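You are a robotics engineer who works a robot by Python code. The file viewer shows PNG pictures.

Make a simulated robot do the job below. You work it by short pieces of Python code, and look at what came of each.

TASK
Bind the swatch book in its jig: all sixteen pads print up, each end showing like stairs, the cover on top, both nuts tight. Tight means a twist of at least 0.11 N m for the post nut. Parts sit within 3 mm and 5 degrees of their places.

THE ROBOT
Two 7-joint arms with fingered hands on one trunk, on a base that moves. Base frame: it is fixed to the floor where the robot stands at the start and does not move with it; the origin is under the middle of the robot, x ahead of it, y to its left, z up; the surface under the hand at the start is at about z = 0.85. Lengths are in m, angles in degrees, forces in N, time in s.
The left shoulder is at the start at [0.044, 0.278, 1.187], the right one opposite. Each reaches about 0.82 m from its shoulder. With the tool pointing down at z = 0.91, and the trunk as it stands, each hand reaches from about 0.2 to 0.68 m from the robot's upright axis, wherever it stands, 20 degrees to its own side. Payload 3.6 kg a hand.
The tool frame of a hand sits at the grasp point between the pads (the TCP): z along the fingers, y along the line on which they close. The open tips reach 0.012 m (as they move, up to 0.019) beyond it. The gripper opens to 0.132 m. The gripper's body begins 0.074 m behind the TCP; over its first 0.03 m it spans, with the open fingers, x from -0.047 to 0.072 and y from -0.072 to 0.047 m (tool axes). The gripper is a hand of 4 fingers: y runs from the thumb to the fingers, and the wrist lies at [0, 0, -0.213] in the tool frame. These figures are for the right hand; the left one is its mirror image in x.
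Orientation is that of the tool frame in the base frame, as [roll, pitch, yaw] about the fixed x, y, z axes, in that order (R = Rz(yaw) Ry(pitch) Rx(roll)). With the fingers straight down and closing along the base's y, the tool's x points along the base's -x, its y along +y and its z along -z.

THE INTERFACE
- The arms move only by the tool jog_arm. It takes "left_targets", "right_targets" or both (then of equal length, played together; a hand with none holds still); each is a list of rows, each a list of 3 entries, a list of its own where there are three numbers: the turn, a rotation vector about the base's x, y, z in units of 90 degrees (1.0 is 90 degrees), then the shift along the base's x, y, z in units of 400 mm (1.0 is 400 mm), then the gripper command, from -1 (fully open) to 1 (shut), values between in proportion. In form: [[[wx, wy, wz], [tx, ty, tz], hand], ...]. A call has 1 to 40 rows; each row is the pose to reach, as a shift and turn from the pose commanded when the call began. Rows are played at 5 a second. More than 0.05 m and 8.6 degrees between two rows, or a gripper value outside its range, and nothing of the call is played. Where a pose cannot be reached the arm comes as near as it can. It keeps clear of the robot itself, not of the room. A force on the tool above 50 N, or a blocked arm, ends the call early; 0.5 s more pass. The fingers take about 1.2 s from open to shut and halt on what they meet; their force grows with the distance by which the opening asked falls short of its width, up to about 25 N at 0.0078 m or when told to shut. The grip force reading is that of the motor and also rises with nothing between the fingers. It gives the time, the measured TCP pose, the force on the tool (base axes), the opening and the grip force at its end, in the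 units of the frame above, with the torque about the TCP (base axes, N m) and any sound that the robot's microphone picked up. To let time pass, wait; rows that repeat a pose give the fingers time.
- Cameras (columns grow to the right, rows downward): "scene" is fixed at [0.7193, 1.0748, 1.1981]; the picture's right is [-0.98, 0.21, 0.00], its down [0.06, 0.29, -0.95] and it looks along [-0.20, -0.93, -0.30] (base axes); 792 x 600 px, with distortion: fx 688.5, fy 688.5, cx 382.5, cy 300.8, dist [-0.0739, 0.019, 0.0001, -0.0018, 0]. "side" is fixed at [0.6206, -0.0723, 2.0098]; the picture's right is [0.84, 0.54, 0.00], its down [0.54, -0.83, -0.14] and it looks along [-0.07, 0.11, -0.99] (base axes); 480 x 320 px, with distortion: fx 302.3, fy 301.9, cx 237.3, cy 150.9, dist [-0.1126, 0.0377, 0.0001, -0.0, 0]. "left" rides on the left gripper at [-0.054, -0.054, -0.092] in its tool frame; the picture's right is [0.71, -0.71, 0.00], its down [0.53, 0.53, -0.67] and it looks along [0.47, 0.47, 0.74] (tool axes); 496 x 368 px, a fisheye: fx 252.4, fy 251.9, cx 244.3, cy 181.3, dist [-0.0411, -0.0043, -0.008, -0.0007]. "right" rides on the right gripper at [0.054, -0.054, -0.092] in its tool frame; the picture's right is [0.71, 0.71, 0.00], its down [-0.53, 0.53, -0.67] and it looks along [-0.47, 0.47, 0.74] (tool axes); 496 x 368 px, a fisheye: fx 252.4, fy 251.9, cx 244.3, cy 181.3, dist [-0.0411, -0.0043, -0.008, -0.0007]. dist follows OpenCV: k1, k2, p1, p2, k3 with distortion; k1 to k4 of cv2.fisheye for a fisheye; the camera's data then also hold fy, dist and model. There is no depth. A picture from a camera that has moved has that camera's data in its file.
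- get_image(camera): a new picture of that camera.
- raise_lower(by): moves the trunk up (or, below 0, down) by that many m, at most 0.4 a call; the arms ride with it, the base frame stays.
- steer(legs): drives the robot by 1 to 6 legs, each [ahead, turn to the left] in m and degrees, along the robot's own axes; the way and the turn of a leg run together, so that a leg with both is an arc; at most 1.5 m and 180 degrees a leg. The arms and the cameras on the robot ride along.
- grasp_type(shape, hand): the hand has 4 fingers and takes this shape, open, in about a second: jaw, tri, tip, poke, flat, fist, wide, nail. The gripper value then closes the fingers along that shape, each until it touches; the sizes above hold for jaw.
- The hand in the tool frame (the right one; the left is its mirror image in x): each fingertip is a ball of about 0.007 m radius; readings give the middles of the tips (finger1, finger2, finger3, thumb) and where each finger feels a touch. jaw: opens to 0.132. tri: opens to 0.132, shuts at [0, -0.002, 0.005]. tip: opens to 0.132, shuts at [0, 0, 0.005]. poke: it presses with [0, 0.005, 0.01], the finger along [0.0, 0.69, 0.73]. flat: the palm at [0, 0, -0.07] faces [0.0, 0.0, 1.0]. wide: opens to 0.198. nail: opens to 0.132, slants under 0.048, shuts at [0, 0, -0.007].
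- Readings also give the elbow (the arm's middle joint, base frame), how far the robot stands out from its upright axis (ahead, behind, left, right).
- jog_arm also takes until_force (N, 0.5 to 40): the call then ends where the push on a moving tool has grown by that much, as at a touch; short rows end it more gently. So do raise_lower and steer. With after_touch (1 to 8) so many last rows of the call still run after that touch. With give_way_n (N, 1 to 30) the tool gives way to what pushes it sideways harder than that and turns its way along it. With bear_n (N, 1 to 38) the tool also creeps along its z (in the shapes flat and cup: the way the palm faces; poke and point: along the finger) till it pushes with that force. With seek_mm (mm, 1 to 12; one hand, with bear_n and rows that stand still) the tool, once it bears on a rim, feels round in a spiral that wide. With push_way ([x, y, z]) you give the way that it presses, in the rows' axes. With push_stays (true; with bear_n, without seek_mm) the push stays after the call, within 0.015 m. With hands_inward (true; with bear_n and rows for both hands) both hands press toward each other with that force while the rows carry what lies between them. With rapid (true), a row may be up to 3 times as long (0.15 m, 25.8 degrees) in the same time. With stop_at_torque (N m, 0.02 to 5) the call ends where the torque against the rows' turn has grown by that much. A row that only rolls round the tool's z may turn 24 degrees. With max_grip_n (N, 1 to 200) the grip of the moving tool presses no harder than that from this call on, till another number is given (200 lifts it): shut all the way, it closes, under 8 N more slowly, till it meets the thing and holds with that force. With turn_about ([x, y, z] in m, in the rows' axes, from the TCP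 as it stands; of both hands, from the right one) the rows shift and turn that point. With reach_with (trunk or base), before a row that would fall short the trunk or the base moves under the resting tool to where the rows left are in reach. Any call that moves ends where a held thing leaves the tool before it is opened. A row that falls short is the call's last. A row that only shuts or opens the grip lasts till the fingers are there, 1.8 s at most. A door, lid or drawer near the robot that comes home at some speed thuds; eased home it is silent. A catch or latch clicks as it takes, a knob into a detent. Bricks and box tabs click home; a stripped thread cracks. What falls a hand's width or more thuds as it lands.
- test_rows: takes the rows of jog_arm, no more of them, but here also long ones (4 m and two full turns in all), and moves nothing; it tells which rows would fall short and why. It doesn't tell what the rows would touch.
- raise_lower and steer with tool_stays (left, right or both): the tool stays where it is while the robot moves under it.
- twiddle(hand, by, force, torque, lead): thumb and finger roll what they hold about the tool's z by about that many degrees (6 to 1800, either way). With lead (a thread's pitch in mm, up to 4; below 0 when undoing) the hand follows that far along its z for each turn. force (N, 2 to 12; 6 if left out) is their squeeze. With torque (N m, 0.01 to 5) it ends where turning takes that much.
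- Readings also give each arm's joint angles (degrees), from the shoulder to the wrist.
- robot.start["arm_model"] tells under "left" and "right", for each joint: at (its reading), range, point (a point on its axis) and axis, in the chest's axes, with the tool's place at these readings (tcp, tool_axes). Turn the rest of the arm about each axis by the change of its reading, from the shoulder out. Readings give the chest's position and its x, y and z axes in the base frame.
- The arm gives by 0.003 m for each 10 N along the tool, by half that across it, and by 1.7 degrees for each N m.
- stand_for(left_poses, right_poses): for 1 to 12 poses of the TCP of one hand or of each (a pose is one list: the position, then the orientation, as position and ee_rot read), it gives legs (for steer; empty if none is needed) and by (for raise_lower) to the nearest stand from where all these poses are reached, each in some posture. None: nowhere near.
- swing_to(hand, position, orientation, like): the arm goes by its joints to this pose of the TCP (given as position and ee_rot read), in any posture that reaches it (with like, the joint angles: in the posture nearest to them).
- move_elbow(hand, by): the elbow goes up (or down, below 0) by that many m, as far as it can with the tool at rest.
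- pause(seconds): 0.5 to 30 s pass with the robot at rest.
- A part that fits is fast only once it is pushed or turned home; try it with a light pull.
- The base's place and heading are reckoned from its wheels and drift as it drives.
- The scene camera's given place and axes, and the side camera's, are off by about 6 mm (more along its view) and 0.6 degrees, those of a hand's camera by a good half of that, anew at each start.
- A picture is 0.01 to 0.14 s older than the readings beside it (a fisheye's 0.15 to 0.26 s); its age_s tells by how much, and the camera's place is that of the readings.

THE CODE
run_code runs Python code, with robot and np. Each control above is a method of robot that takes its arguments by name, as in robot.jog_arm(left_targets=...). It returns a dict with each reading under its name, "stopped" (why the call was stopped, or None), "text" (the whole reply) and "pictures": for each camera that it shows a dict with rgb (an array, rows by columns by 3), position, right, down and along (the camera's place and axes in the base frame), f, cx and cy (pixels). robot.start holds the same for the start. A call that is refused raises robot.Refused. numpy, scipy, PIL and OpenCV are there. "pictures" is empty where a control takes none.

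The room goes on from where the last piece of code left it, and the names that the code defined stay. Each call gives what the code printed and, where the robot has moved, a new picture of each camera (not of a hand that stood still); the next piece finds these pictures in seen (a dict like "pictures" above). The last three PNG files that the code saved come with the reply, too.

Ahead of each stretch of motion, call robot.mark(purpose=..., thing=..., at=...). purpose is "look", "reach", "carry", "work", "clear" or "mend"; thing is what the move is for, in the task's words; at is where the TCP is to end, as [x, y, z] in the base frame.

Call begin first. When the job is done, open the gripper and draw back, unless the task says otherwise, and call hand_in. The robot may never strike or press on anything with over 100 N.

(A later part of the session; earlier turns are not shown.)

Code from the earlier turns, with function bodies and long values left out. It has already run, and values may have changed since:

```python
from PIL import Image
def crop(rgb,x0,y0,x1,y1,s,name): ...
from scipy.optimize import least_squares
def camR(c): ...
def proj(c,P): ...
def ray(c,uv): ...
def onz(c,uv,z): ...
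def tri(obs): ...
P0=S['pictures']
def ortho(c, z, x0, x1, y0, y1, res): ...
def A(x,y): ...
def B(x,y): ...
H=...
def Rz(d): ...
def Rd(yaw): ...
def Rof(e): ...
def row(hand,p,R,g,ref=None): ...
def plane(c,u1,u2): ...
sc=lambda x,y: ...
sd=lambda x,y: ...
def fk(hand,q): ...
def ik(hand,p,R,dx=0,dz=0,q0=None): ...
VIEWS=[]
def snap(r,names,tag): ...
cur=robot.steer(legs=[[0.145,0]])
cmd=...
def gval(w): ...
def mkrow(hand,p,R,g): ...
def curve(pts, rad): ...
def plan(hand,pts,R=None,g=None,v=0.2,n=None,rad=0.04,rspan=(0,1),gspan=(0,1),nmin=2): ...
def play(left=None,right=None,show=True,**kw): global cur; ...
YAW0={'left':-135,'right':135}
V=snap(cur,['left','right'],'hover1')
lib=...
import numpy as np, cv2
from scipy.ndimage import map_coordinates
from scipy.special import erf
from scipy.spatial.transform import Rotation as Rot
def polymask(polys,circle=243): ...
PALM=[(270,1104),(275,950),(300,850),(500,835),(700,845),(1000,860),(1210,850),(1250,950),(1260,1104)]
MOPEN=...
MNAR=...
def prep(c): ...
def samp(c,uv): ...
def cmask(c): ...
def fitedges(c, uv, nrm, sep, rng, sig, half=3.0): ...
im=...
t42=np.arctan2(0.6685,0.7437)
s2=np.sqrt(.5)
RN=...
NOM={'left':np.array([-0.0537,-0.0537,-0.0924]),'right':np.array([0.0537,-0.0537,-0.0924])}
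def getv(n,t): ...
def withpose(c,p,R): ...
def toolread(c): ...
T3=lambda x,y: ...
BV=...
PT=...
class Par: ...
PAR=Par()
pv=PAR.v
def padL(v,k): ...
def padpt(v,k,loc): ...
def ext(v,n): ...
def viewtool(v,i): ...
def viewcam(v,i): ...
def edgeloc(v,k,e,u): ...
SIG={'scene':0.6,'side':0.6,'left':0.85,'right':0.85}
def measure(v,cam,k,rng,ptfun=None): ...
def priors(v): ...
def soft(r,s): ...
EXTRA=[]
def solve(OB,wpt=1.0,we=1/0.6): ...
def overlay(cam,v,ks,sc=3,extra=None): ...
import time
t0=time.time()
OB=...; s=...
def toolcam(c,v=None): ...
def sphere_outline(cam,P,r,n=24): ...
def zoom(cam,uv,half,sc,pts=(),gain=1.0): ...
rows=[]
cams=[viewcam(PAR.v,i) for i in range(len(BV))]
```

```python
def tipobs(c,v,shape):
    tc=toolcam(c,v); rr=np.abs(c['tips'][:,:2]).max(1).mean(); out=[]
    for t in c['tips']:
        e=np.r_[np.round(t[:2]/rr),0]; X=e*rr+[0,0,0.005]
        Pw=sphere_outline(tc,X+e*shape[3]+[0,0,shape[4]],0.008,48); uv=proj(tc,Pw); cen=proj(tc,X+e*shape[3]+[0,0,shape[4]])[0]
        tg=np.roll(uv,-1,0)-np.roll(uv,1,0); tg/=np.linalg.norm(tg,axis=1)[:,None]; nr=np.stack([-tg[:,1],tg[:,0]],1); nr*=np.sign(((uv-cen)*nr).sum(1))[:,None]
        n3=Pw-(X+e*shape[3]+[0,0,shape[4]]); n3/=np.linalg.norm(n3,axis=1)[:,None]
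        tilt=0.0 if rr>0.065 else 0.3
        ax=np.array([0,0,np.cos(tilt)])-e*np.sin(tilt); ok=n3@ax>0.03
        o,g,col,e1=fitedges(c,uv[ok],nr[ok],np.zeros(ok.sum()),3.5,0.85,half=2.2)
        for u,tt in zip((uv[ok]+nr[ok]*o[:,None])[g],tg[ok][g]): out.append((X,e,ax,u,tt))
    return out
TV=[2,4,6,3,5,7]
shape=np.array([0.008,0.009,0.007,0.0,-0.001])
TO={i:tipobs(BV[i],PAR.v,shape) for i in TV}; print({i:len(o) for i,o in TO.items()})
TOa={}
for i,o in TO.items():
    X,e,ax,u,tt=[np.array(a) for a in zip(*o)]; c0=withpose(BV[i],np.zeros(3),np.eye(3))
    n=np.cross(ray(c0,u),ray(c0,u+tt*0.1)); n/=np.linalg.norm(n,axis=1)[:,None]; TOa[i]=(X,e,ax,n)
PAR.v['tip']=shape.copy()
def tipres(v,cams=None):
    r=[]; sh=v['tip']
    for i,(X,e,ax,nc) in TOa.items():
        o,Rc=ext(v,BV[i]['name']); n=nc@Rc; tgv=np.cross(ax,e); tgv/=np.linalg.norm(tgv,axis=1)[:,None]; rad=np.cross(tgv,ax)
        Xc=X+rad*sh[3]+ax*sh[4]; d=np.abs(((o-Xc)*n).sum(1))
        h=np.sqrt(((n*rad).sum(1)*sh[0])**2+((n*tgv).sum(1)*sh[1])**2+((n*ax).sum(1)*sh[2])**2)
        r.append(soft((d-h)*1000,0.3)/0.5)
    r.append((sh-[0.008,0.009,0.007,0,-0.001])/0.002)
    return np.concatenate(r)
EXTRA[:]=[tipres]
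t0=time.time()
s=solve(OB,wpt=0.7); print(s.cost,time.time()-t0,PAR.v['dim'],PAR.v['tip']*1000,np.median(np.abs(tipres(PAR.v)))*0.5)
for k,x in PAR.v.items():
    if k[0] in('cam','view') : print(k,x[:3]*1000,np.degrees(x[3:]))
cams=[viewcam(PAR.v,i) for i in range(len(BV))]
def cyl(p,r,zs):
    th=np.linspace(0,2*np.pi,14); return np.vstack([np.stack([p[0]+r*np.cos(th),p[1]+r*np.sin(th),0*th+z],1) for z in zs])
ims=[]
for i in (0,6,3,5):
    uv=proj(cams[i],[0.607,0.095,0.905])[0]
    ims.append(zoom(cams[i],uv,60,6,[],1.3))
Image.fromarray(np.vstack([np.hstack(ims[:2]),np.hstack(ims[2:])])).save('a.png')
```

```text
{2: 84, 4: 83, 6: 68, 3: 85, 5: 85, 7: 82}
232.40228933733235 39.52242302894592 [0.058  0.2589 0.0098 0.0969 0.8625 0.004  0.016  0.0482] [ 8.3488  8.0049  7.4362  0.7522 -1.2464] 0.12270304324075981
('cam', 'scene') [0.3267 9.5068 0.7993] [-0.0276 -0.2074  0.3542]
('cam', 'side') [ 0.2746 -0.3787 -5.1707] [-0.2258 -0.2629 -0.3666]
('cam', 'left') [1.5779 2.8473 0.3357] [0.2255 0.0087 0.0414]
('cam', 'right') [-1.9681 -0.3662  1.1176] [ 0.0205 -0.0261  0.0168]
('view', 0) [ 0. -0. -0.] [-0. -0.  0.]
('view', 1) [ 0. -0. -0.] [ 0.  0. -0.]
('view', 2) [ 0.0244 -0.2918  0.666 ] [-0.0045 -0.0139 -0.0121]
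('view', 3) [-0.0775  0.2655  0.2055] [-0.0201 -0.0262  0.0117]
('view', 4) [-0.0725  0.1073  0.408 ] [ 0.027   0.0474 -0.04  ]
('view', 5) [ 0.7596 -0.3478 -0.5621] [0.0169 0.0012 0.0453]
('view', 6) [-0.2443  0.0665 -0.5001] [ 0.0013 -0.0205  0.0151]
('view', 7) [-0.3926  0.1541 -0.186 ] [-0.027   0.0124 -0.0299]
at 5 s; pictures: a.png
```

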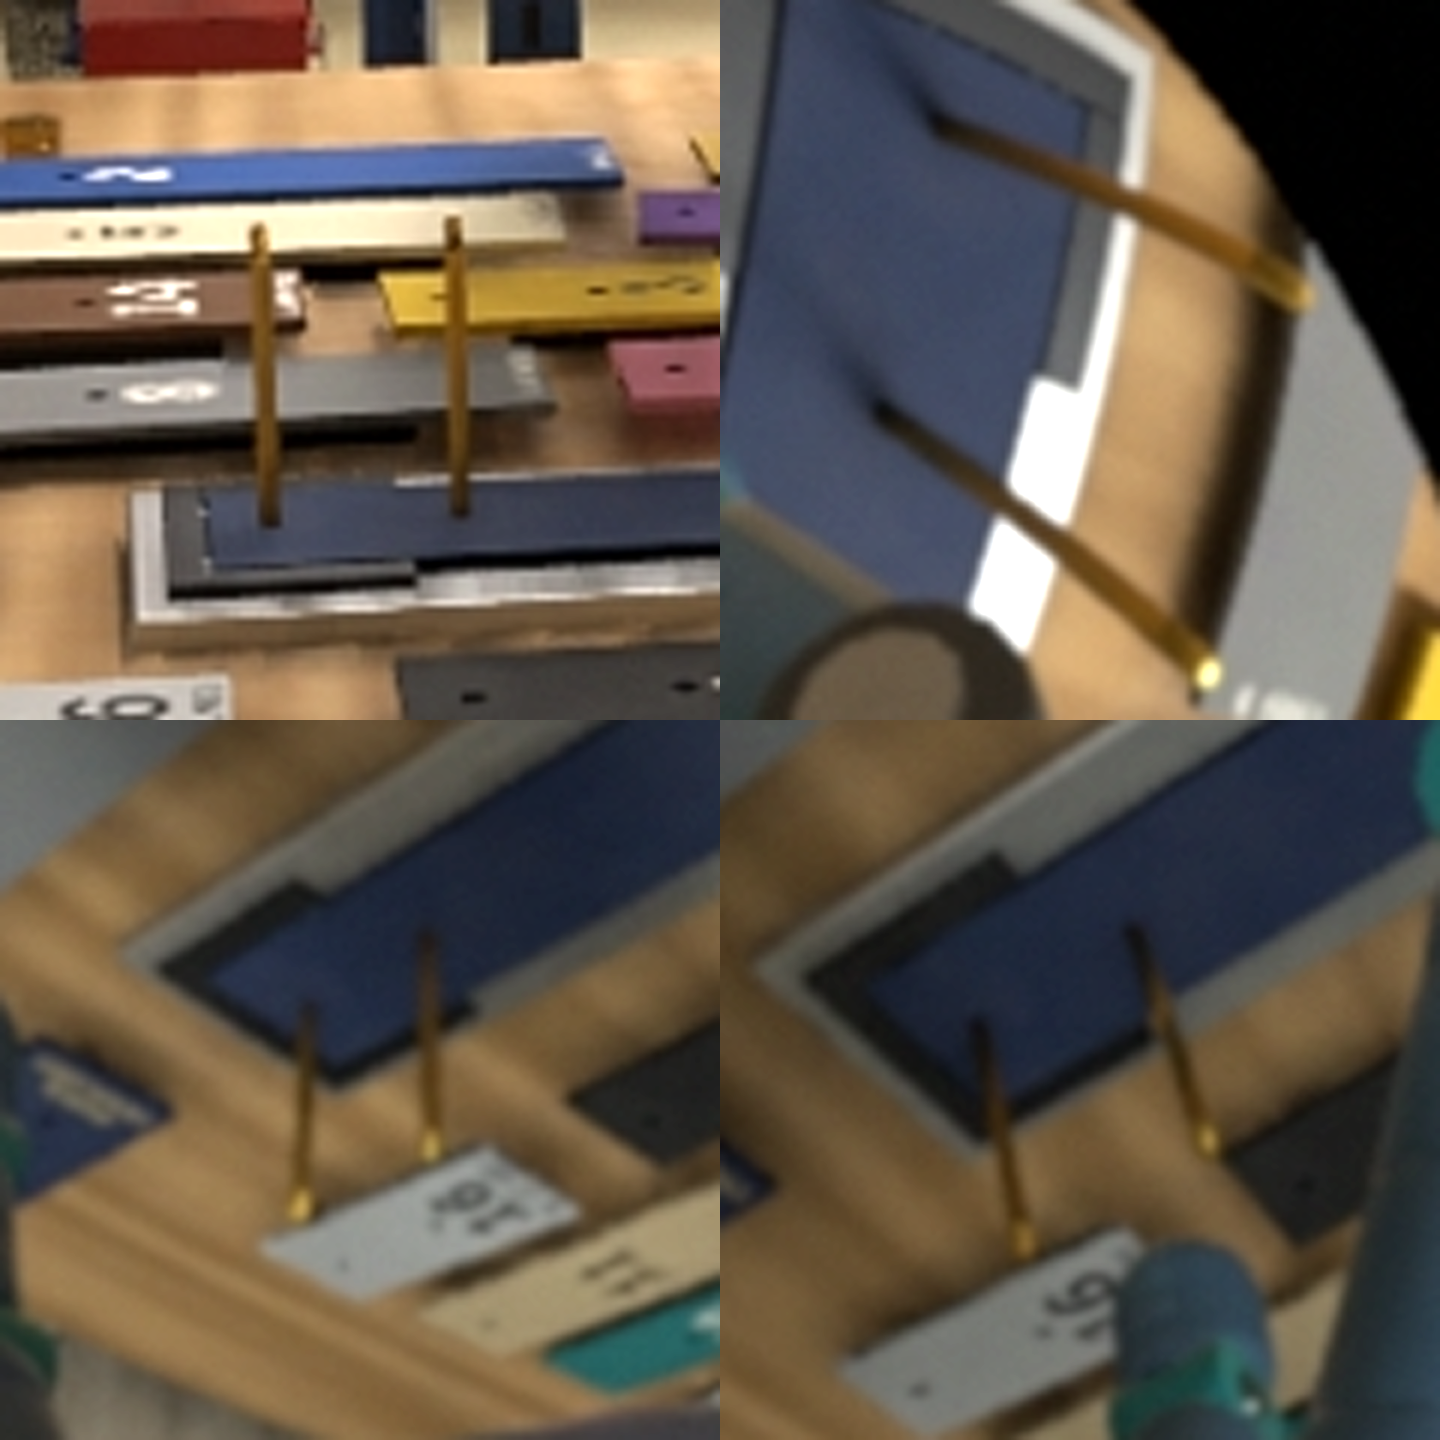

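```python
def fitbar(c,uv,nrm,wid,rng,sig,half=2.5):
    N=len(uv); offs=np.arange(-rng,rng+1e-6,0.1); tg=np.stack([-nrm[:,1],nrm[:,0]],1); M=17; u=np.linspace(-1,1,M)
    xs=u[None,:]*(half+wid[:,None]/2); Ph=lambda x:0.5*(1+erf(x/(sig*1.41421)))
    a=Ph(xs+wid[:,None]/2); b=Ph(xs-wid[:,None]/2); Bm=np.stack([1-a,a-b,b],-1)
    reg=np.zeros((N,1,3)); reg[:,0,0]=1.0; reg[:,0,2]=-1.0
    Bf=np.concatenate([Bm,reg],1); Pi=np.linalg.pinv(Bf)[:,:,:M]; E=np.zeros((N,len(offs)))
    for j,o in enumerate(offs):
        y=sum(samp(c,uv[:,None,:]+(xs+o)[...,None]*nrm[:,None,:]+t*tg[:,None,:]) for t in(-1,0,1))/3
        res=Bf@(Pi@y); res[:,:M]-=y; E[:,j]=((res**2).sum((1,2))+2e-4)/(((y-y.mean(1,keepdims=True))**2).sum((1,2))+2e-4)
    j=E.argmin(1); return offs[j],(j>0)&(j<len(offs)-1)&(E.min(1)<0.15)
PAR.v['pad',0]=np.array([0.631,0.0945,np.radians(-3.0)]); PAR.v['jig']=np.array([0.864,0.272])
_padpt=padpt
def padpt(v,k,loc):
    P=_padpt(v,k,loc)
    if k==0: P[:,2]+=v['jig'][0]-v['dim'][4]
    return P
def padL(v,k): return v['jig'][1] if k==0 else v['dim'][3] if k==17 else v['dim'][1]-(k-1)*v['dim'][2]
def postobs(v,cam,rng=2.5,z0=0.008,z1=0.068):
    out=[]
    for j in(0,1):
        zs=np.linspace(z0,z1,16); loc=np.stack([0*zs-j*v['dim'][7],0*zs,zs],1); Pw=padpt(v,0,loc); uv=proj(cam,Pw)
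        tg=proj(cam,Pw+[0,0,1e-3])-uv; ln=np.linalg.norm(tg,axis=1); tg/=ln[:,None]; nr=np.stack([-tg[:,1],tg[:,0]],1)
        s=np.cross(Pw-cam['position'],[0,0,1]); s/=np.linalg.norm(s,axis=1)[:,None]; wid=np.abs(((proj(cam,Pw+s*0.0025)-proj(cam,Pw-s*0.0025))*nr).sum(1))
        h,w=cam['rgb'].shape[:2]; ok=(uv[:,0]>6)&(uv[:,0]<w-6)&(uv[:,1]>6)&(uv[:,1]<h-6)
        if not ok.any(): continue
        o,g=fitbar(cam,uv[ok],nr[ok],wid[ok],rng,SIG[cam['name']])
        out.append((loc[ok][g],(uv[ok]+nr[ok]*o[:,None])[g],nr[ok][g],o[g]))
    return out
def jigfit(ids,it=3):
    cams={i:viewcam(PAR.v,i) for i in ids}
    for rng in (3,2,1.5)[:it]:
        PO={i:postobs(PAR.v,cams[i],rng) for i in ids if i!=1 and i!=2 and i!=4 and i!=7}
        BO={i:measure(PAR.v,cams[i],0,rng) for i in ids}
        for i,o in BO.items():
            if o:
                g=(o['E']>1)&(o['U']>0.2)&(o['U']<0.8); BO[i]={k:(a[g] if k!='k' else a) for k,a in o.items()}
        keys=[('pad',0),'jig']
        def f(x,sp=False):
            v=PAR.unpack(keys,x); r={}
            for i,ob in PO.items():
                for j,(loc,uv,nr,o) in enumerate(ob):
                    if len(loc): r['p',i,j]=((proj(cams[i],padpt(v,0,loc))-uv)*nr).sum(1)
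            for i,o in BO.items():
                if o and len(o['E']):
                    rr=((proj(cams[i],padpt(v,0,edgeloc(v,0,o['E'],o['U'])))-o['uv'])*o['n']).sum(1)
                    for e in(2,3): r['b',i,e]=rr[o['E']==e]*0.7
            if sp: return r
            return np.r_[soft(np.concatenate(list(r.values())),0.4),(v['jig'][1]-0.272)*1e3]
        s=least_squares(f,PAR.pack(keys),x_scale=1e-3); PAR.v=PAR.unpack(keys,s.x)
    print({k:(len(a),float(np.median(a).round(2))) for k,a in f(s.x,True).items() if len(a)})
    print(PAR.v['pad',0][:2],np.degrees(PAR.v['pad',0][2]),PAR.v['jig'])
jigfit(range(8))
cams=[viewcam(PAR.v,i) for i in range(len(BV))]; v=PAR.v
def jigpts(v,top=0.9415):
    Pp=padpt(v,0,[[0,0,0],[-v['dim'][7],0,0]])
    return [(cyl(p,0.0025,[p[2],top-0.009]),(0,255,0)) for p in Pp]+[(np.array([[p[0],p[1],top] for p in Pp]),(255,0,0))]+[(padpt(v,0,edgeloc(v,0,e,np.linspace(0,1,10 if e<2 else 40))),(255,255,0)) for e in range(4)]
ims=[zoom(cams[i],proj(cams[i],[0.607,0.095,0.905])[0],60,6,jigpts(v),1.3) for i in (0,6,3,5)]
Image.fromarray(np.vstack([np.hstack(ims[:2]),np.hstack(ims[2:])])).save('a.png')
```

```text
{('p', 0, 0): (10, 0.1), ('p', 0, 1): (14, 0.1), ('p', 3, 0): (10, 0.1), ('p', 3, 1): (12, -0.1), ('p', 5, 0): (12, -0.0), ('p', 5, 1): (10, -0.0), ('p', 6, 0): (14, -0.4), ('p', 6, 1): (14, 0.05), ('b', 0, 2): (27, -0.18), ('b', 0, 3): (4, 0.11), ('b', 1, 2): (11, -0.04), ('b', 1, 3): (11, 0.03), ('b', 3, 2): (22, 0.14), ('b', 3, 3): (24, 0.18), ('b', 4, 2): (10, 0.38), ('b', 4, 3): (10, 0.26), ('b', 5, 2): (10, 0.0), ('b', 5, 3): (17, 0.28), ('b', 6, 2): (20, 0.25), ('b', 6, 3): (6, 0.15)}
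[0.6314 0.0947] -3.2776634546816092 [0.8632 0.272 ]
at 5 s; pictures: a.png
```

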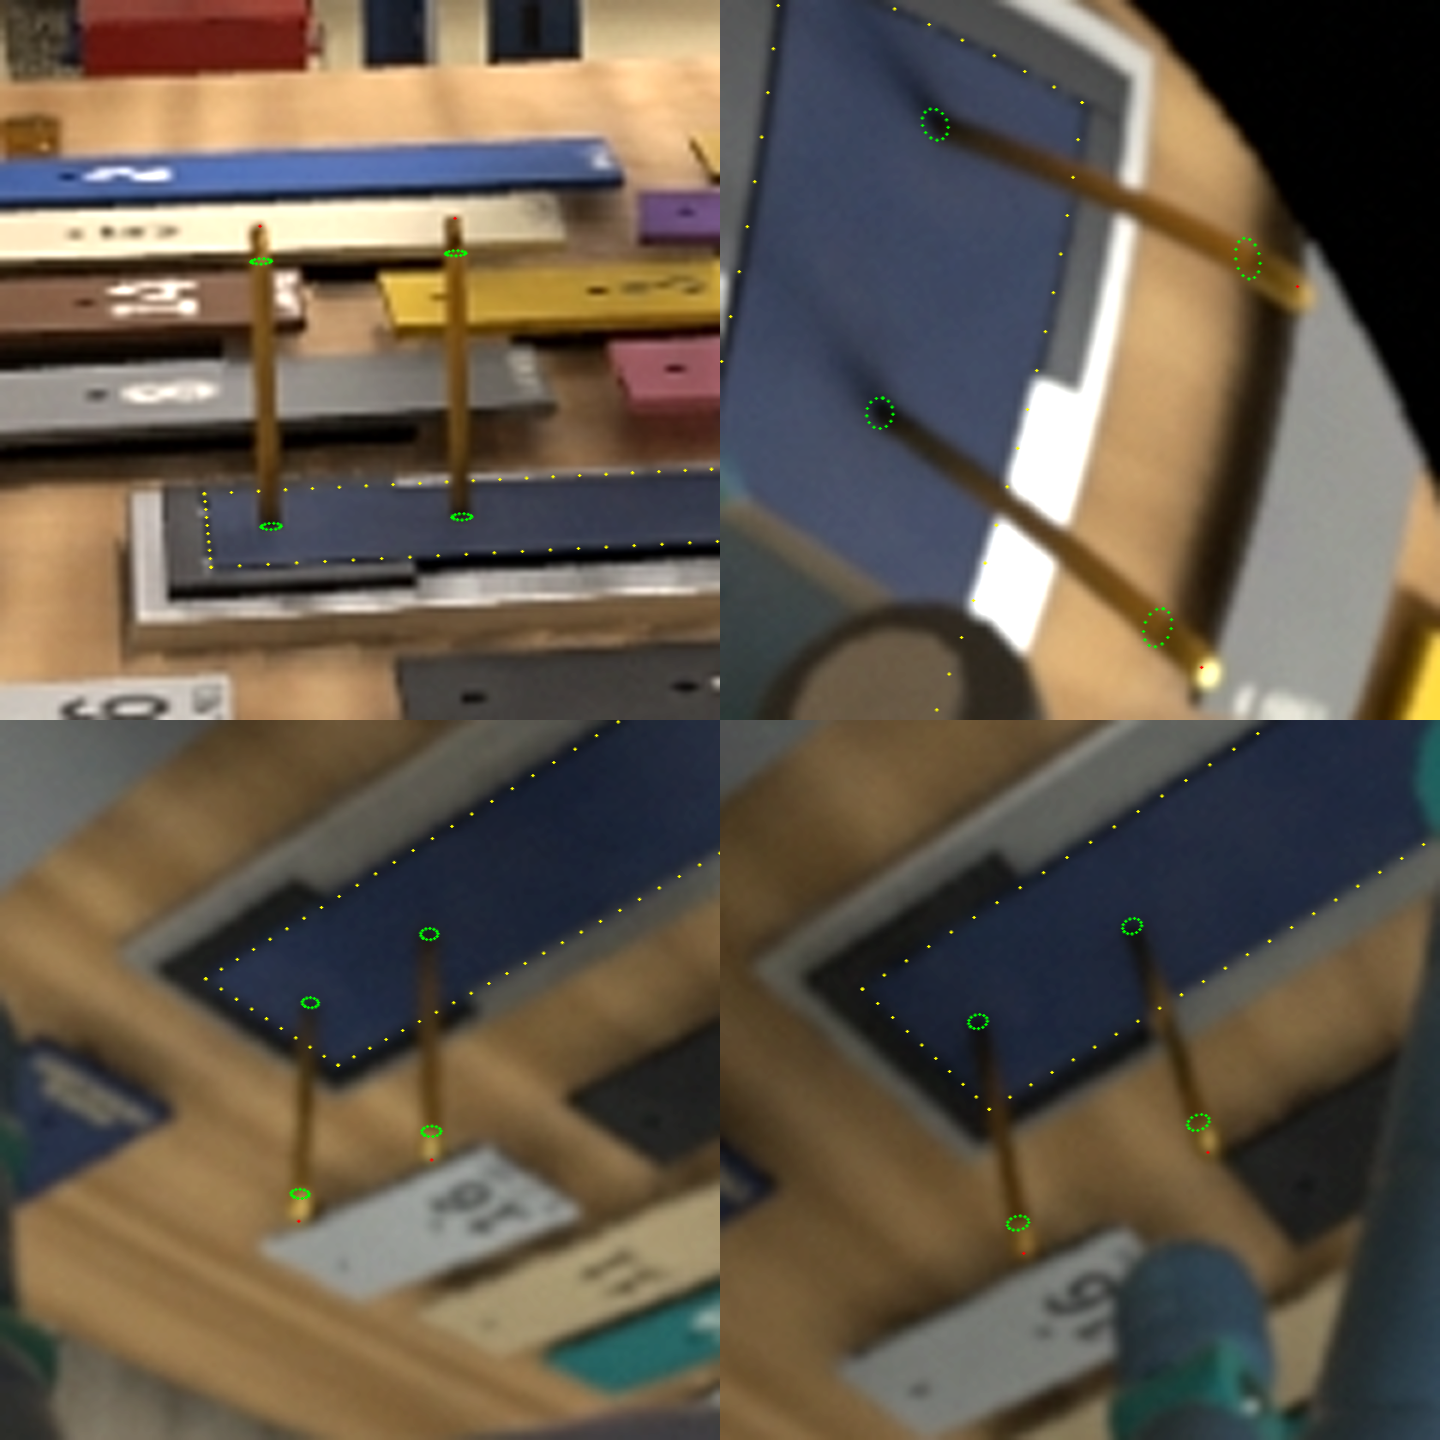

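```python
v=PAR.v
def gaps(k,present,xs=(0.0,-0.072)):
    out=[]
    for x in xs:
        for sy in(1,-1):
            P=padpt(v,k,[x,sy*0.029,0])[0]; best=(99,None)
            for m in present:
                if m==k: continue
                a=v['pad',m]; d=P[:2]-a[:2]; lx=np.cos(a[2])*d[0]+np.sin(a[2])*d[1]; ly=-np.sin(a[2])*d[0]+np.cos(a[2])*d[1]
                dd=np.hypot(max(lx-0.016,0.016-padL(v,m)-lx,0),max(abs(ly)-0.029,0))*1000
                if dd<best[0]: best=(round(dd,1),m)
            out.append(best)
    return out
for k in range(1,18): print(k,[(float(a),b) for a,b in gaps(k,range(k,18))])
OFF={}
for h,i in(('left',6),('right',7)):
    p,R=viewtool(v,i); OFF[h]=(p-cmd[h]['p'],Rot.from_matrix(R@cmd[h]['R'].T).as_rotvec()); print(h,OFF[h][0]*1000,np.degrees(OFF[h][1]))
def grasp_pose(h,k,x=-0.036,y=0,z=0.0025):
    return padpt(PAR.v,k,[x,y,z])[0],Rd(YAW0[h]+np.degrees(PAR.v['pad',k][2]))
def tocmd(h,p,R): return p-OFF[h][0],Rot.from_rotvec(-OFF[h][1]).as_matrix()@R
p,R=tocmd('left',*grasp_pose('left',1)); print(p)
robot.mark(purpose='reach',thing='pad 1',at=[float(a) for a in p])
r=play(plan('left',[p+[0,0,0.04],p],R,gval(0.100),v=0.12,rspan=(0,0.6)))
V=snap(cur,['left','scene'],'g1')
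crop(V['left']['rgb'],0,0,496,368,3,'a.png');crop(V['scene']['rgb'],290,290,450,380,8,'b.png')
```

```text
1 [(27.5, 11), (53.4, 16), (27.3, 6), (85.3, 6)]
2 [(16.3, 5), (74.3, 5), (18.3, 5), (76.3, 5)]
3 [(26.6, 8), (33.6, 5), (26.9, 9), (35.2, 12)]
4 [(49.3, 13), (27.8, 7), (80.1, 7), (22.1, 7)]
5 [(26.7, 14), (84.7, 14), (25.1, 14), (83.1, 14)]
6 [(27.4, 7), (46.3, 11), (27.1, 7), (85.1, 7)]
7 [(39.2, 10), (37.8, 10), (99.0, None), (99.0, None)]
8 [(52.7, 17), (41.8, 14), (86.0, 17), (39.5, 14)]
9 [(99.0, None), (99.0, None), (99.0, None), (99.0, None)]
10 [(40.3, 13), (16.6, 11), (41.6, 13), (17.4, 11)]
11 [(82.3, 16), (24.4, 16), (80.6, 16), (22.6, 16)]
12 [(80.6, 15), (24.1, 15), (87.9, 15), (30.5, 15)]
13 [(99.0, None), (99.0, None), (99.0, None), (99.0, None)]
14 [(99.0, None), (99.0, None), (99.0, None), (99.0, None)]
15 [(99.0, None), (99.0, None), (99.0, None), (99.0, None)]
16 [(99.0, None), (81.7, 17), (99.0, None), (96.6, 17)]
17 [(99.0, None), (99.0, None), (99.0, None), (99.0, None)]
left [-1.2139 -0.0894  1.661 ] [-0.0279 -0.0788  0.0832]
right [ 0.287  -0.5474  0.518 ] [-0.1023  0.0854  0.0692]
[0.5639 0.2241 0.8634]
left t 6.8 cmd [0.5639 0.2241 0.8634] meas [0.5637, 0.2252, 0.8648] [179.9, -0.1, -138.4] F [-0.3, 0.2, 0.2] T [-0.02, -0.03, 0.02] w 0.0995 0.1
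["left joints allow a turn about the tool's z of: [190.0, -170.0]"]
at 7 s; pictures: scene, left, side, a.png, b.png
```

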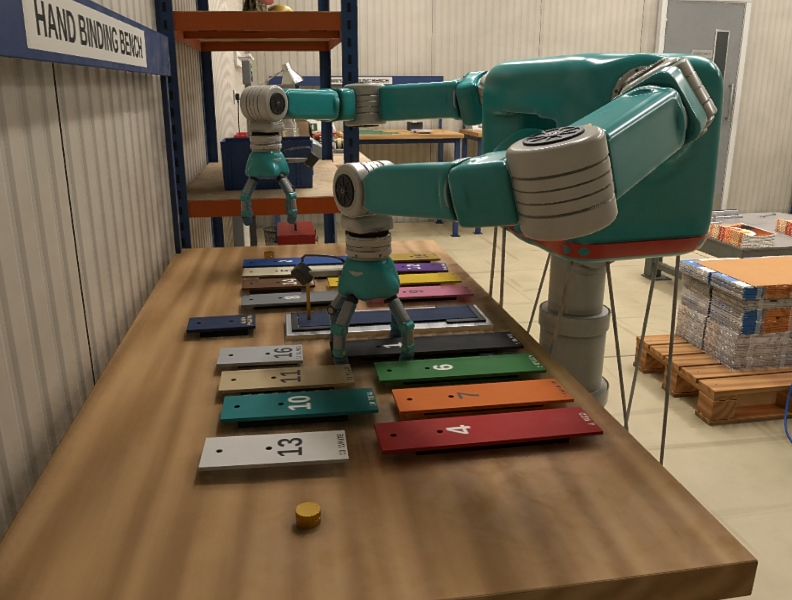

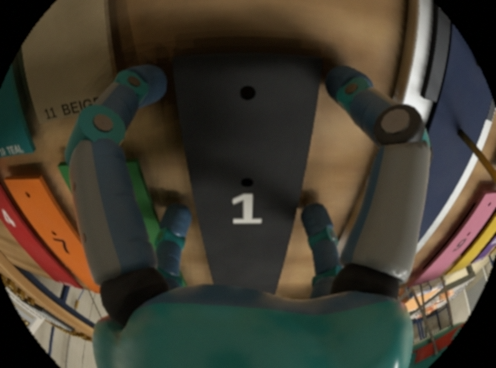

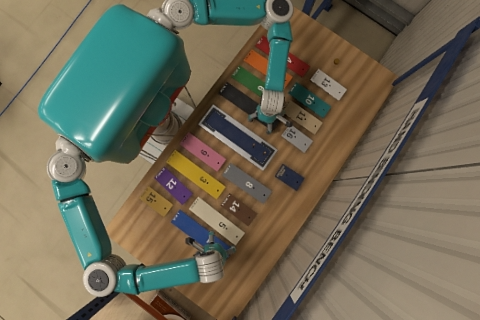

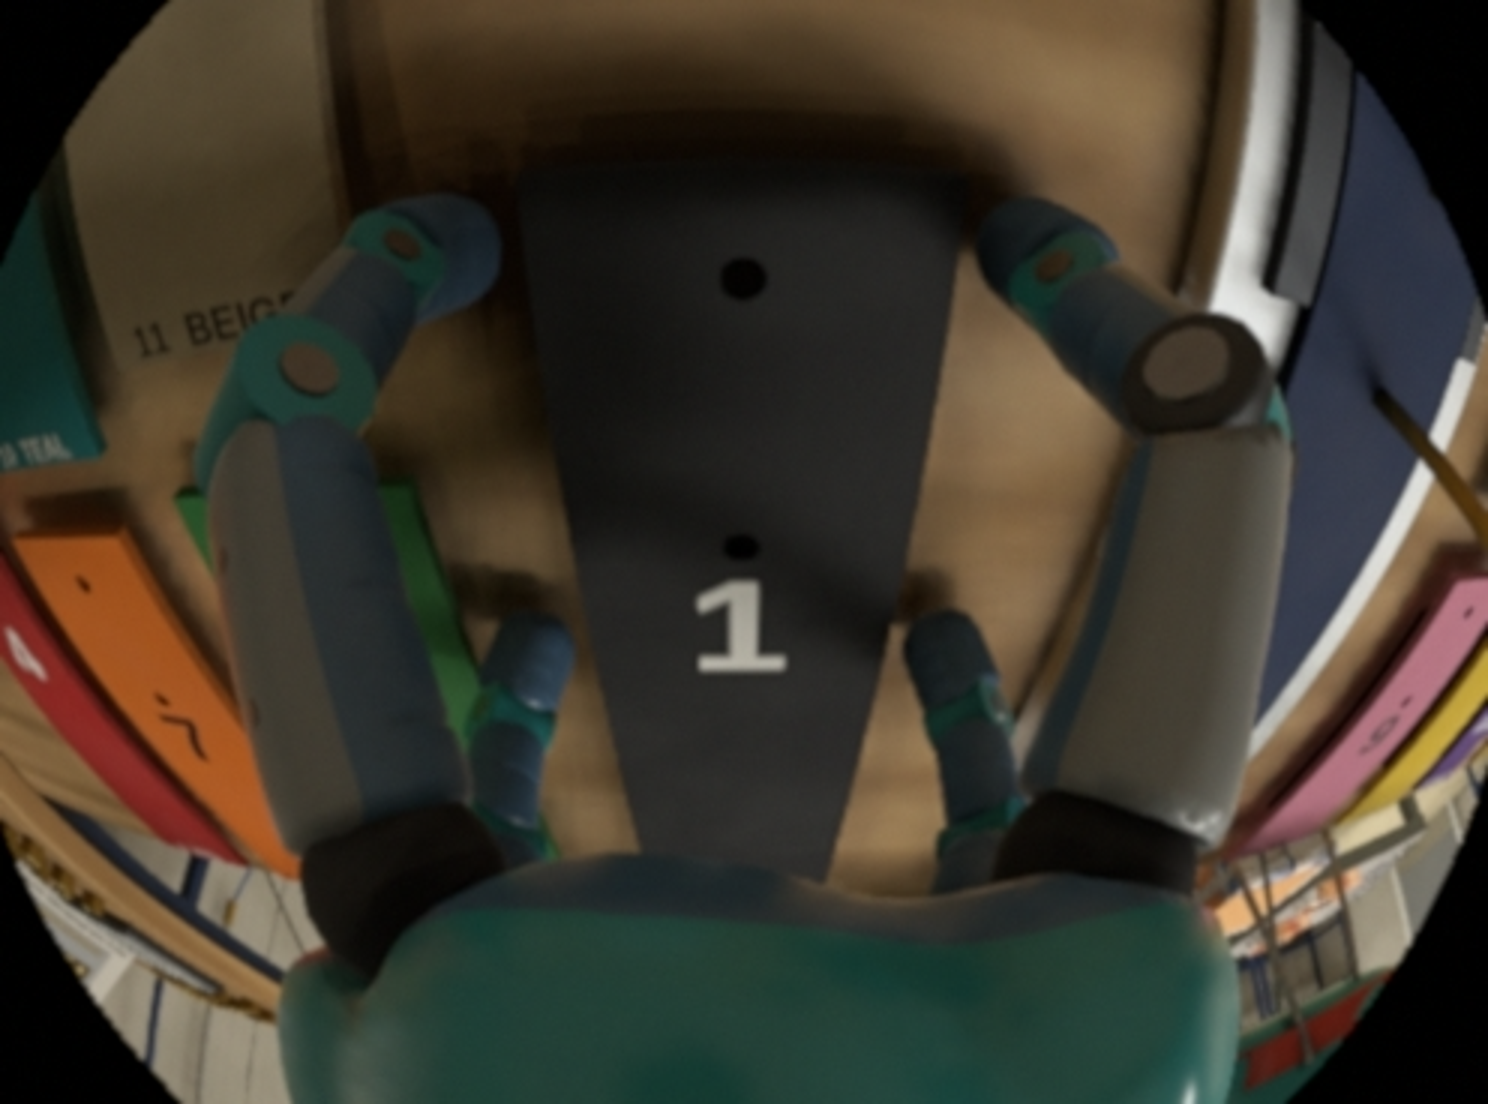

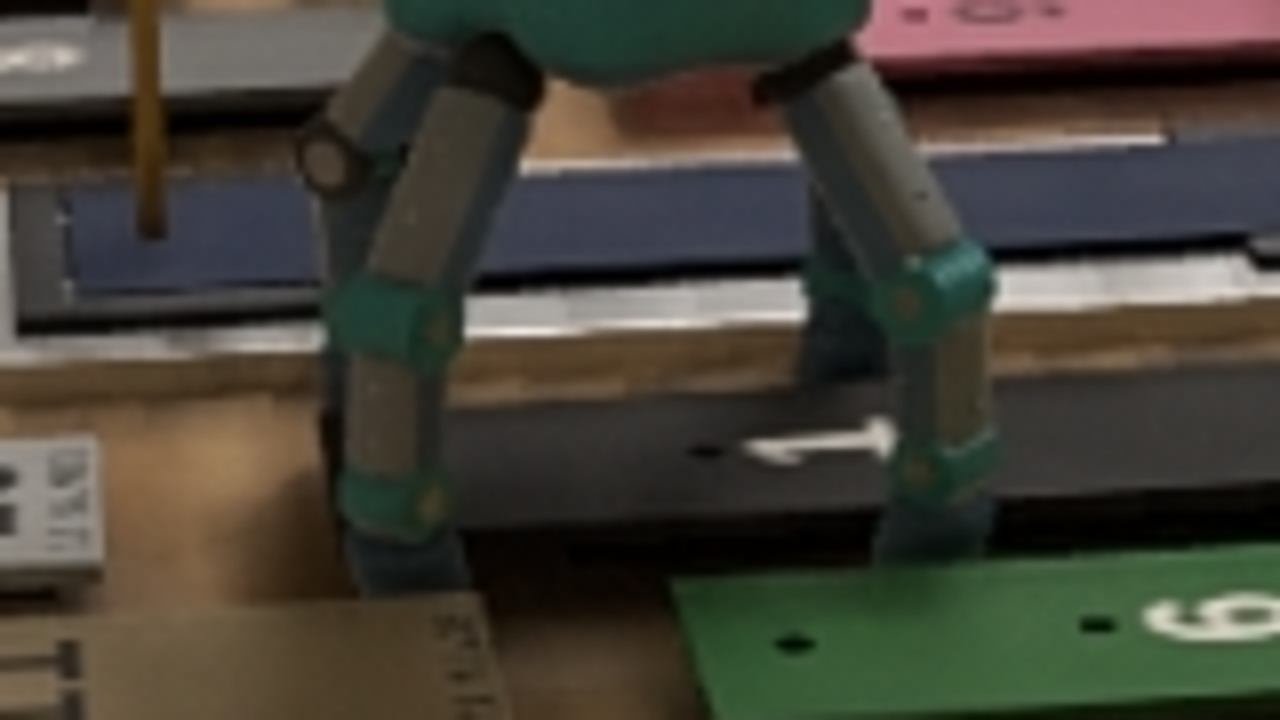

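```python
RH=[0.0028]
def Rpad_tool(h):  # pad axes in tool frame at the nominal grasp
    return Rd(YAW0[h]).T
def holeobs(cam,ptfun,sp,rng):
    th=np.linspace(0,2*np.pi,20,endpoint=False); out=[]
    m=cmask(cam)
    for j in(0,1):
        cen=np.array([-j*sp,0,0]); d=np.stack([np.cos(th),np.sin(th),0*th],1); uv=proj(cam,ptfun(cen+RH[0]*d)); c0=proj(cam,ptfun(cen[None]))[0]
        if not(8<c0[0]<488 and 8<c0[1]<360) or m[int(c0[1]),int(c0[0])]: continue
        if np.linalg.norm(uv-c0,axis=1).min()<2.2: continue
        tg=np.roll(uv,-1,0)-np.roll(uv,1,0); tg/=np.linalg.norm(tg,axis=1)[:,None]; nr=np.stack([-tg[:,1],tg[:,0]],1); nr*=np.sign(((uv-c0)*nr).sum(1))[:,None]
        xs=np.arange(-rng-1.5,rng+1.51,0.1); pr=samp(cam,uv[:,None,:]+xs[None,:,None]*nr[:,None,:]).sum(-1)
        g=np.gradient(cv2.GaussianBlur(pr,(0,1),4,sigmaY=0.01),axis=1)
        # first clear rise from the dark centre
        lo=samp(cam,c0[None]).sum(); ring=np.median(samp(cam,uv+nr*2.5).sum(-1)); 
        if ring-lo<0.04: continue
        lev=0.5*(lo+ring); idx=(pr>lev).argmax(1); ok=(idx>0)&(pr.max(1)>lev)&(pr[:,-1]<ring+0.6*(ring-lo))
        i=np.arange(len(th)); a,b=pr[i,idx-1],pr[i,idx]; o=xs[idx-1]+0.1*(lev-a)/np.where(b==a,1,b-a)
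        if ok.sum()>8: out.append((np.tile(cen,(ok.sum(),1)),d[ok],(uv+nr*o[:,None])[ok],nr[ok]))
    return out
def inhand(c,k,x0=None,save=None,verbose=True,rngs=(5,2.5,1.5),tiltsig=1.0):
    h=c['name']; v=PAR.v; tc=toolcam(c); Rn=Rpad_tool(h); sp=v['dim'][7]
    x=np.array([0.036,0,-0.0025,0,0,0,0.0]) if x0 is None else np.r_[x0[:6],0]
    xi=x.copy()
    def pf(x): return lambda loc:(np.atleast_2d(loc)@Rot.from_rotvec(x[3:6]).as_matrix().T+x[:3])@Rn.T
    for rng in rngs:
        o=measure(v,tc,k,rng,pf(x)); ho=holeobs(tc,pf(x),sp,min(rng,3))
        def f(x,split=False):
            r={}
            if o: 
                rr=((proj(tc,pf(x)(edgeloc(v,k,o['E'],o['U'])))-o['uv'])*o['n']).sum(1)
                for e in range(4): r['e%d'%e]=rr[o['E']==e]
            for j,(cen,d,uv,nr) in enumerate(ho): r['h%d'%j]=((proj(tc,pf(x)(cen+(RH[0]+x[6])*d))-uv)*nr).sum(1)
            if split: return r
            return np.r_[soft(np.concatenate(list(r.values())),0.4)/0.5,(x[:6]-xi[:6])/[.005,.003,.002,np.radians(tiltsig),np.radians(tiltsig),0.05],x[6]/0.0005]
        s=least_squares(f,x,x_scale=1e-3); x=s.x
    if verbose:
        print('inhand',h,k,'hole0 mm',(x[:3]*1000).round(2),'rot',np.degrees(x[3:6]).round(2),'r',((RH[0]+x[6])*1000).round(2),{a:(len(b),float(np.median(b).round(2)),float(b.std().round(2))) for a,b in f(x,True).items() if len(b)})
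    if save:
        th=np.linspace(0,2*np.pi,16); pts=[(pf(x)(edgeloc(v,k,e,np.linspace(0,1,14 if e<2 else 50))),(255,255,0)) for e in range(4)]+[(pf(x)(np.stack([-j*sp+0.0028*np.cos(th),0.0028*np.sin(th),0*th],1)),(255,0,0)) for j in(0,1)]
        Image.fromarray(zoom(tc,(244,150),150,3,pts,1.5)).save(save)
    return x
x=inhand(V['left'],1,save='a.png')
```

```text
inhand left 1 hole0 mm [35.56 -0.49 -2.53] rot [ 0.38 -0.46 -0.09] r 3.02 {'e0': (1, 0.38, 0.0), 'e2': (26, -0.06, 0.14), 'e3': (36, -0.01, 0.11), 'h0': (20, -0.05, 0.11), 'h1': (20, 0.09, 0.2)}
at 7 s; pictures: a.png
```

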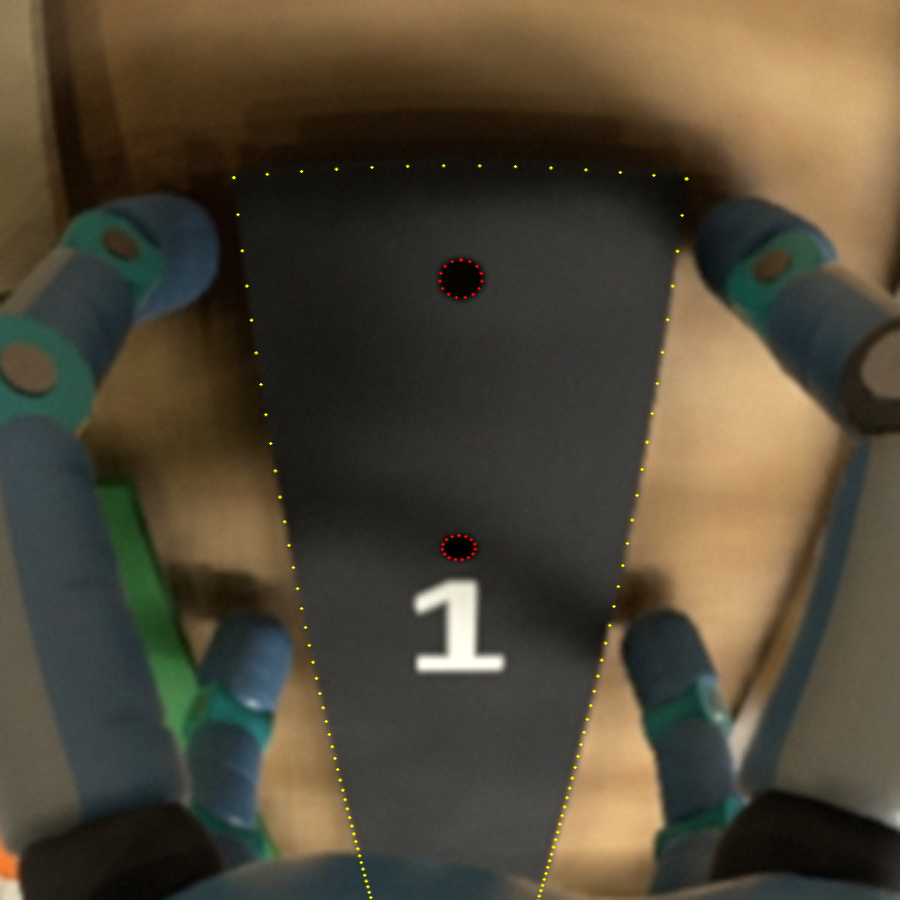

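```python
RH[0]=0.003
def hold(h,g,n=1): return [(cmd[h]['p'],cmd[h]['R'],g)]*n
r=play(hold('left',gval(0.078),2),max_grip_n=15);print(r['text'])
V=snap(cur,['left'],'c1'); x=inhand(V['left'],1,save='a.png')
```

```text
left t 8.4 cmd [0.5637 0.2254 0.8651] meas [0.5637, 0.2254, 0.8651] [179.9, -0.1, -138.4] F [0.7, -0.4, 0.3] T [-0.03, 0.0, 0.03] w 0.0785 0.0
STOPPED stopped in row 2 (left hand): the held thing left the tool; the commanded pose is now the measured one
['left_mean force: [-0.19, -0.02, 0.07]', 'right_mean force: [-0.15, 0.09, 0.18]', "left joints allow a turn about the tool's z of: [190.0, -170.0]", 'stopped in row 2 (left hand): the held thing left the tool; the commanded pose is now the measured one']
clock: 8.4
left_position: [0.5637, 0.2254, 0.8651]
left_ee_rot: [179.9, -0.1, -138.4]
left_force: [0.7, -0.4, 0.3]
left_mean force: [-0.19, -0.02, 0.07]
left_wrist_torque: [-0.03, 0.0, 0.03]
left_grip_width: 0.0785
left_gripper_force: 0.0
left_shape: jaw
left_fingertips: [[-0.0463, 0.0005, 0.0043], [0.0001, 0.0464, 0.0053], [0.048, 0.0002, 0.0051], [0.0006, -0.0456, 0.0049]]
left_joint angles: [61.4, 54.8, -67.9, 109.4, -104.1, 84.3, 17.6]
left_elbow: [0.4215, 0.4725, 1.1153]
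right_position: [0.6684, -0.2844, 0.9604]
right_ee_rot: [-179.9, 0.0, 132.6]
right_force: [0.3, -0.9, -0.2]
right_mean force: [-0.15, 0.09, 0.18]
right_wrist_torque: [-0.01, 0.01, -0.01]
right_grip_width: 0.0976
right_gripper_force: 0.1
right_shape: jaw
right_fingertips: [[0.0572, 0.0005, 0.0055], [-0.0005, 0.0568, 0.005], [-0.0569, -0.0004, 0.0049], [0.0003, -0.056, 0.0054]]
right_joint angles: [72.1, 55.2, -62.2, 85.6, 86.1, -92.3, 1.5]
right_elbow: [0.4356, -0.461, 1.1653]
left joints allow a turn about the tool's z of: [190.0, -170.0]
trunk travel left (down, up): [-0.449, 0.227]
robot x, y, heading: [0.1455, -0.0, 0.1]
stands out: [0.584, 0.26, 0.538, 0.532]
chest position: [0.1497, -0.0019, 1.1706]
chest axes: [[0.9998, 0.0002, -0.0222], [-0.0002, 1.0, 0.0], [0.0222, 0.0, 0.9998]]
stopped in row 2 (left hand): the held thing left the tool; the commanded pose is now the measured one
inhand left 1 hole0 mm [35.98 -0.34 -2.45] rot [-0.01 -0.06 -1.58] r 3.0 {'e3': (6, 0.02, 0.74)}
at 9 s; pictures: scene, left, side, a.png
```

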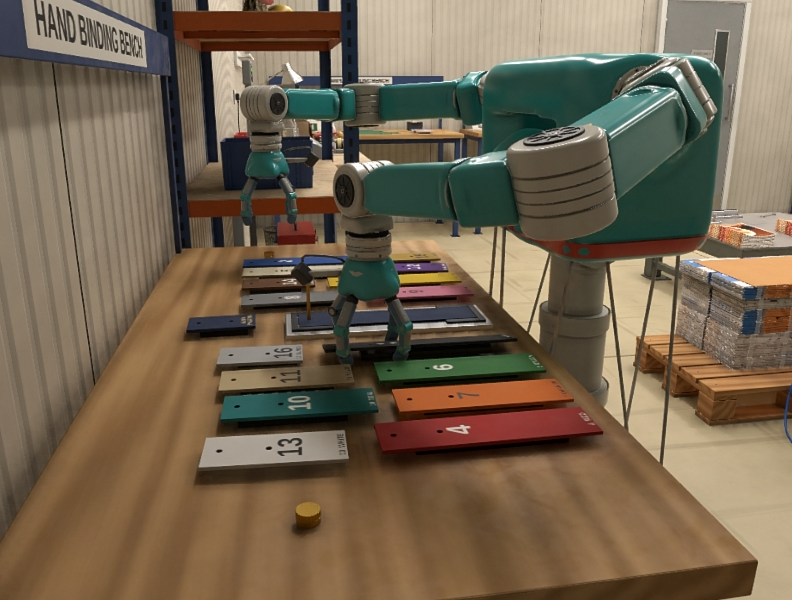

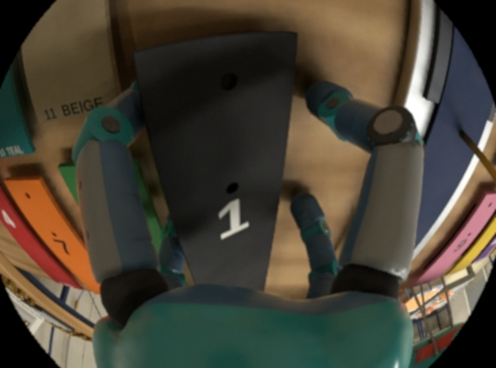

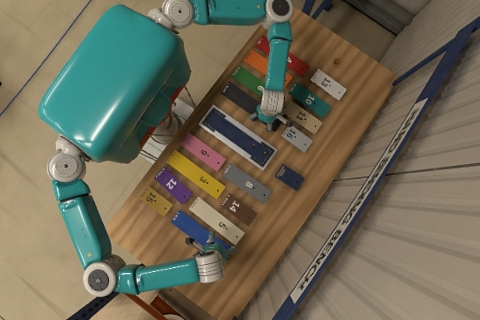

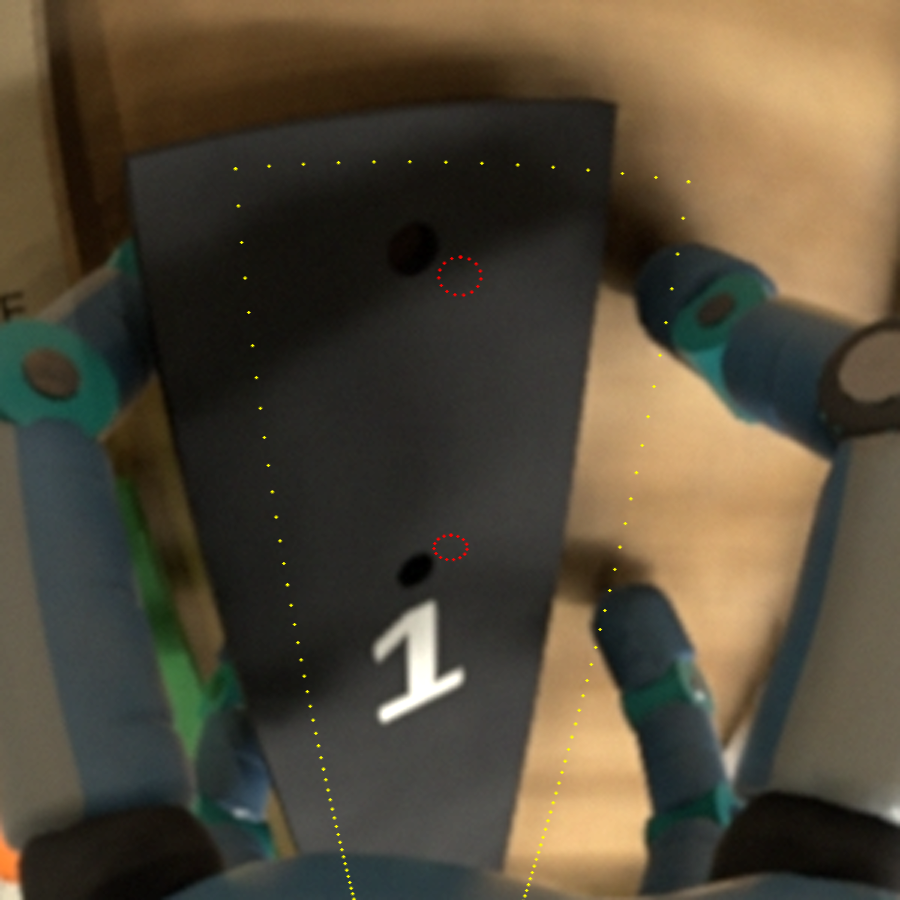

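```python
V2=snap(cur,['scene','side'],'c1')
crop(V2['scene']['rgb'],300,290,540,380,6,'a.png')
c=V['left']; tc=toolcam(c); Rn=Rpad_tool('left'); v=PAR.v
def Zp(x,y): return np.array([94+(x+.5)/3-.5,(y+.5)/3-.5])
locs=np.array([[0,0,0],[-0.0482,0,0],[0.016,0.029,0],[0.016,-0.029,0]]); uvs=np.array([Zp(412,248),Zp(416,569),Zp(126,160),Zp(616,104)])
f=lambda x:(proj(tc,(locs@Rot.from_rotvec(x[3:6]).as_matrix().T+x[:3])@Rn.T)-uvs).ravel()
s=least_squares(f,[0.036,0,0.01,0.5,0,0],x_scale=1e-3);print(s.x,s.fun)
x=inhand(c,1,x0=s.x,save='b.png',rngs=(2.5,1.5),tiltsig=10)
print((np.array([[0,0.029,0],[0,0.029,-0.004],[0,-0.029,0],[0,-0.029,-0.004],[-0.243,0.029,-0.004],[-0.243,-0.029,-0.004]])@Rot.from_rotvec(x[3:6]).as_matrix().T+x[:3])*1000)
crop(getv('scene','start')['rgb'],300,290,540,380,6,'c.png')
```

```text
[ 0.0452  0.0052  0.0127  0.5661 -0.0078 -0.0147] [-0.3944  0.2925 -0.0017  0.0679  0.2638 -0.0501  0.1564 -0.3404]
inhand left 1 hole0 mm [45.33  4.9  13.1 ] rot [33.33 -0.72 -1.1 ] r 3.13 {'e0': (40, 0.0, 0.25), 'e2': (19, 0.07, 0.21), 'e3': (60, 0.0, 0.14), 'h0': (16, -0.21, 0.2), 'h1': (20, 0.23, 0.21)}
[[  45.7515   29.1228   29.033 ]
 [  45.8207   31.3198   25.6911]
 [  44.9084  -19.3288   -2.8375]
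 [  44.9776  -17.1318   -6.1794]
 [-197.1173   36.5798   24.121 ]
 [-197.9604  -11.8719   -7.7495]]
at 9 s; pictures: a.png, b.png, c.png
```

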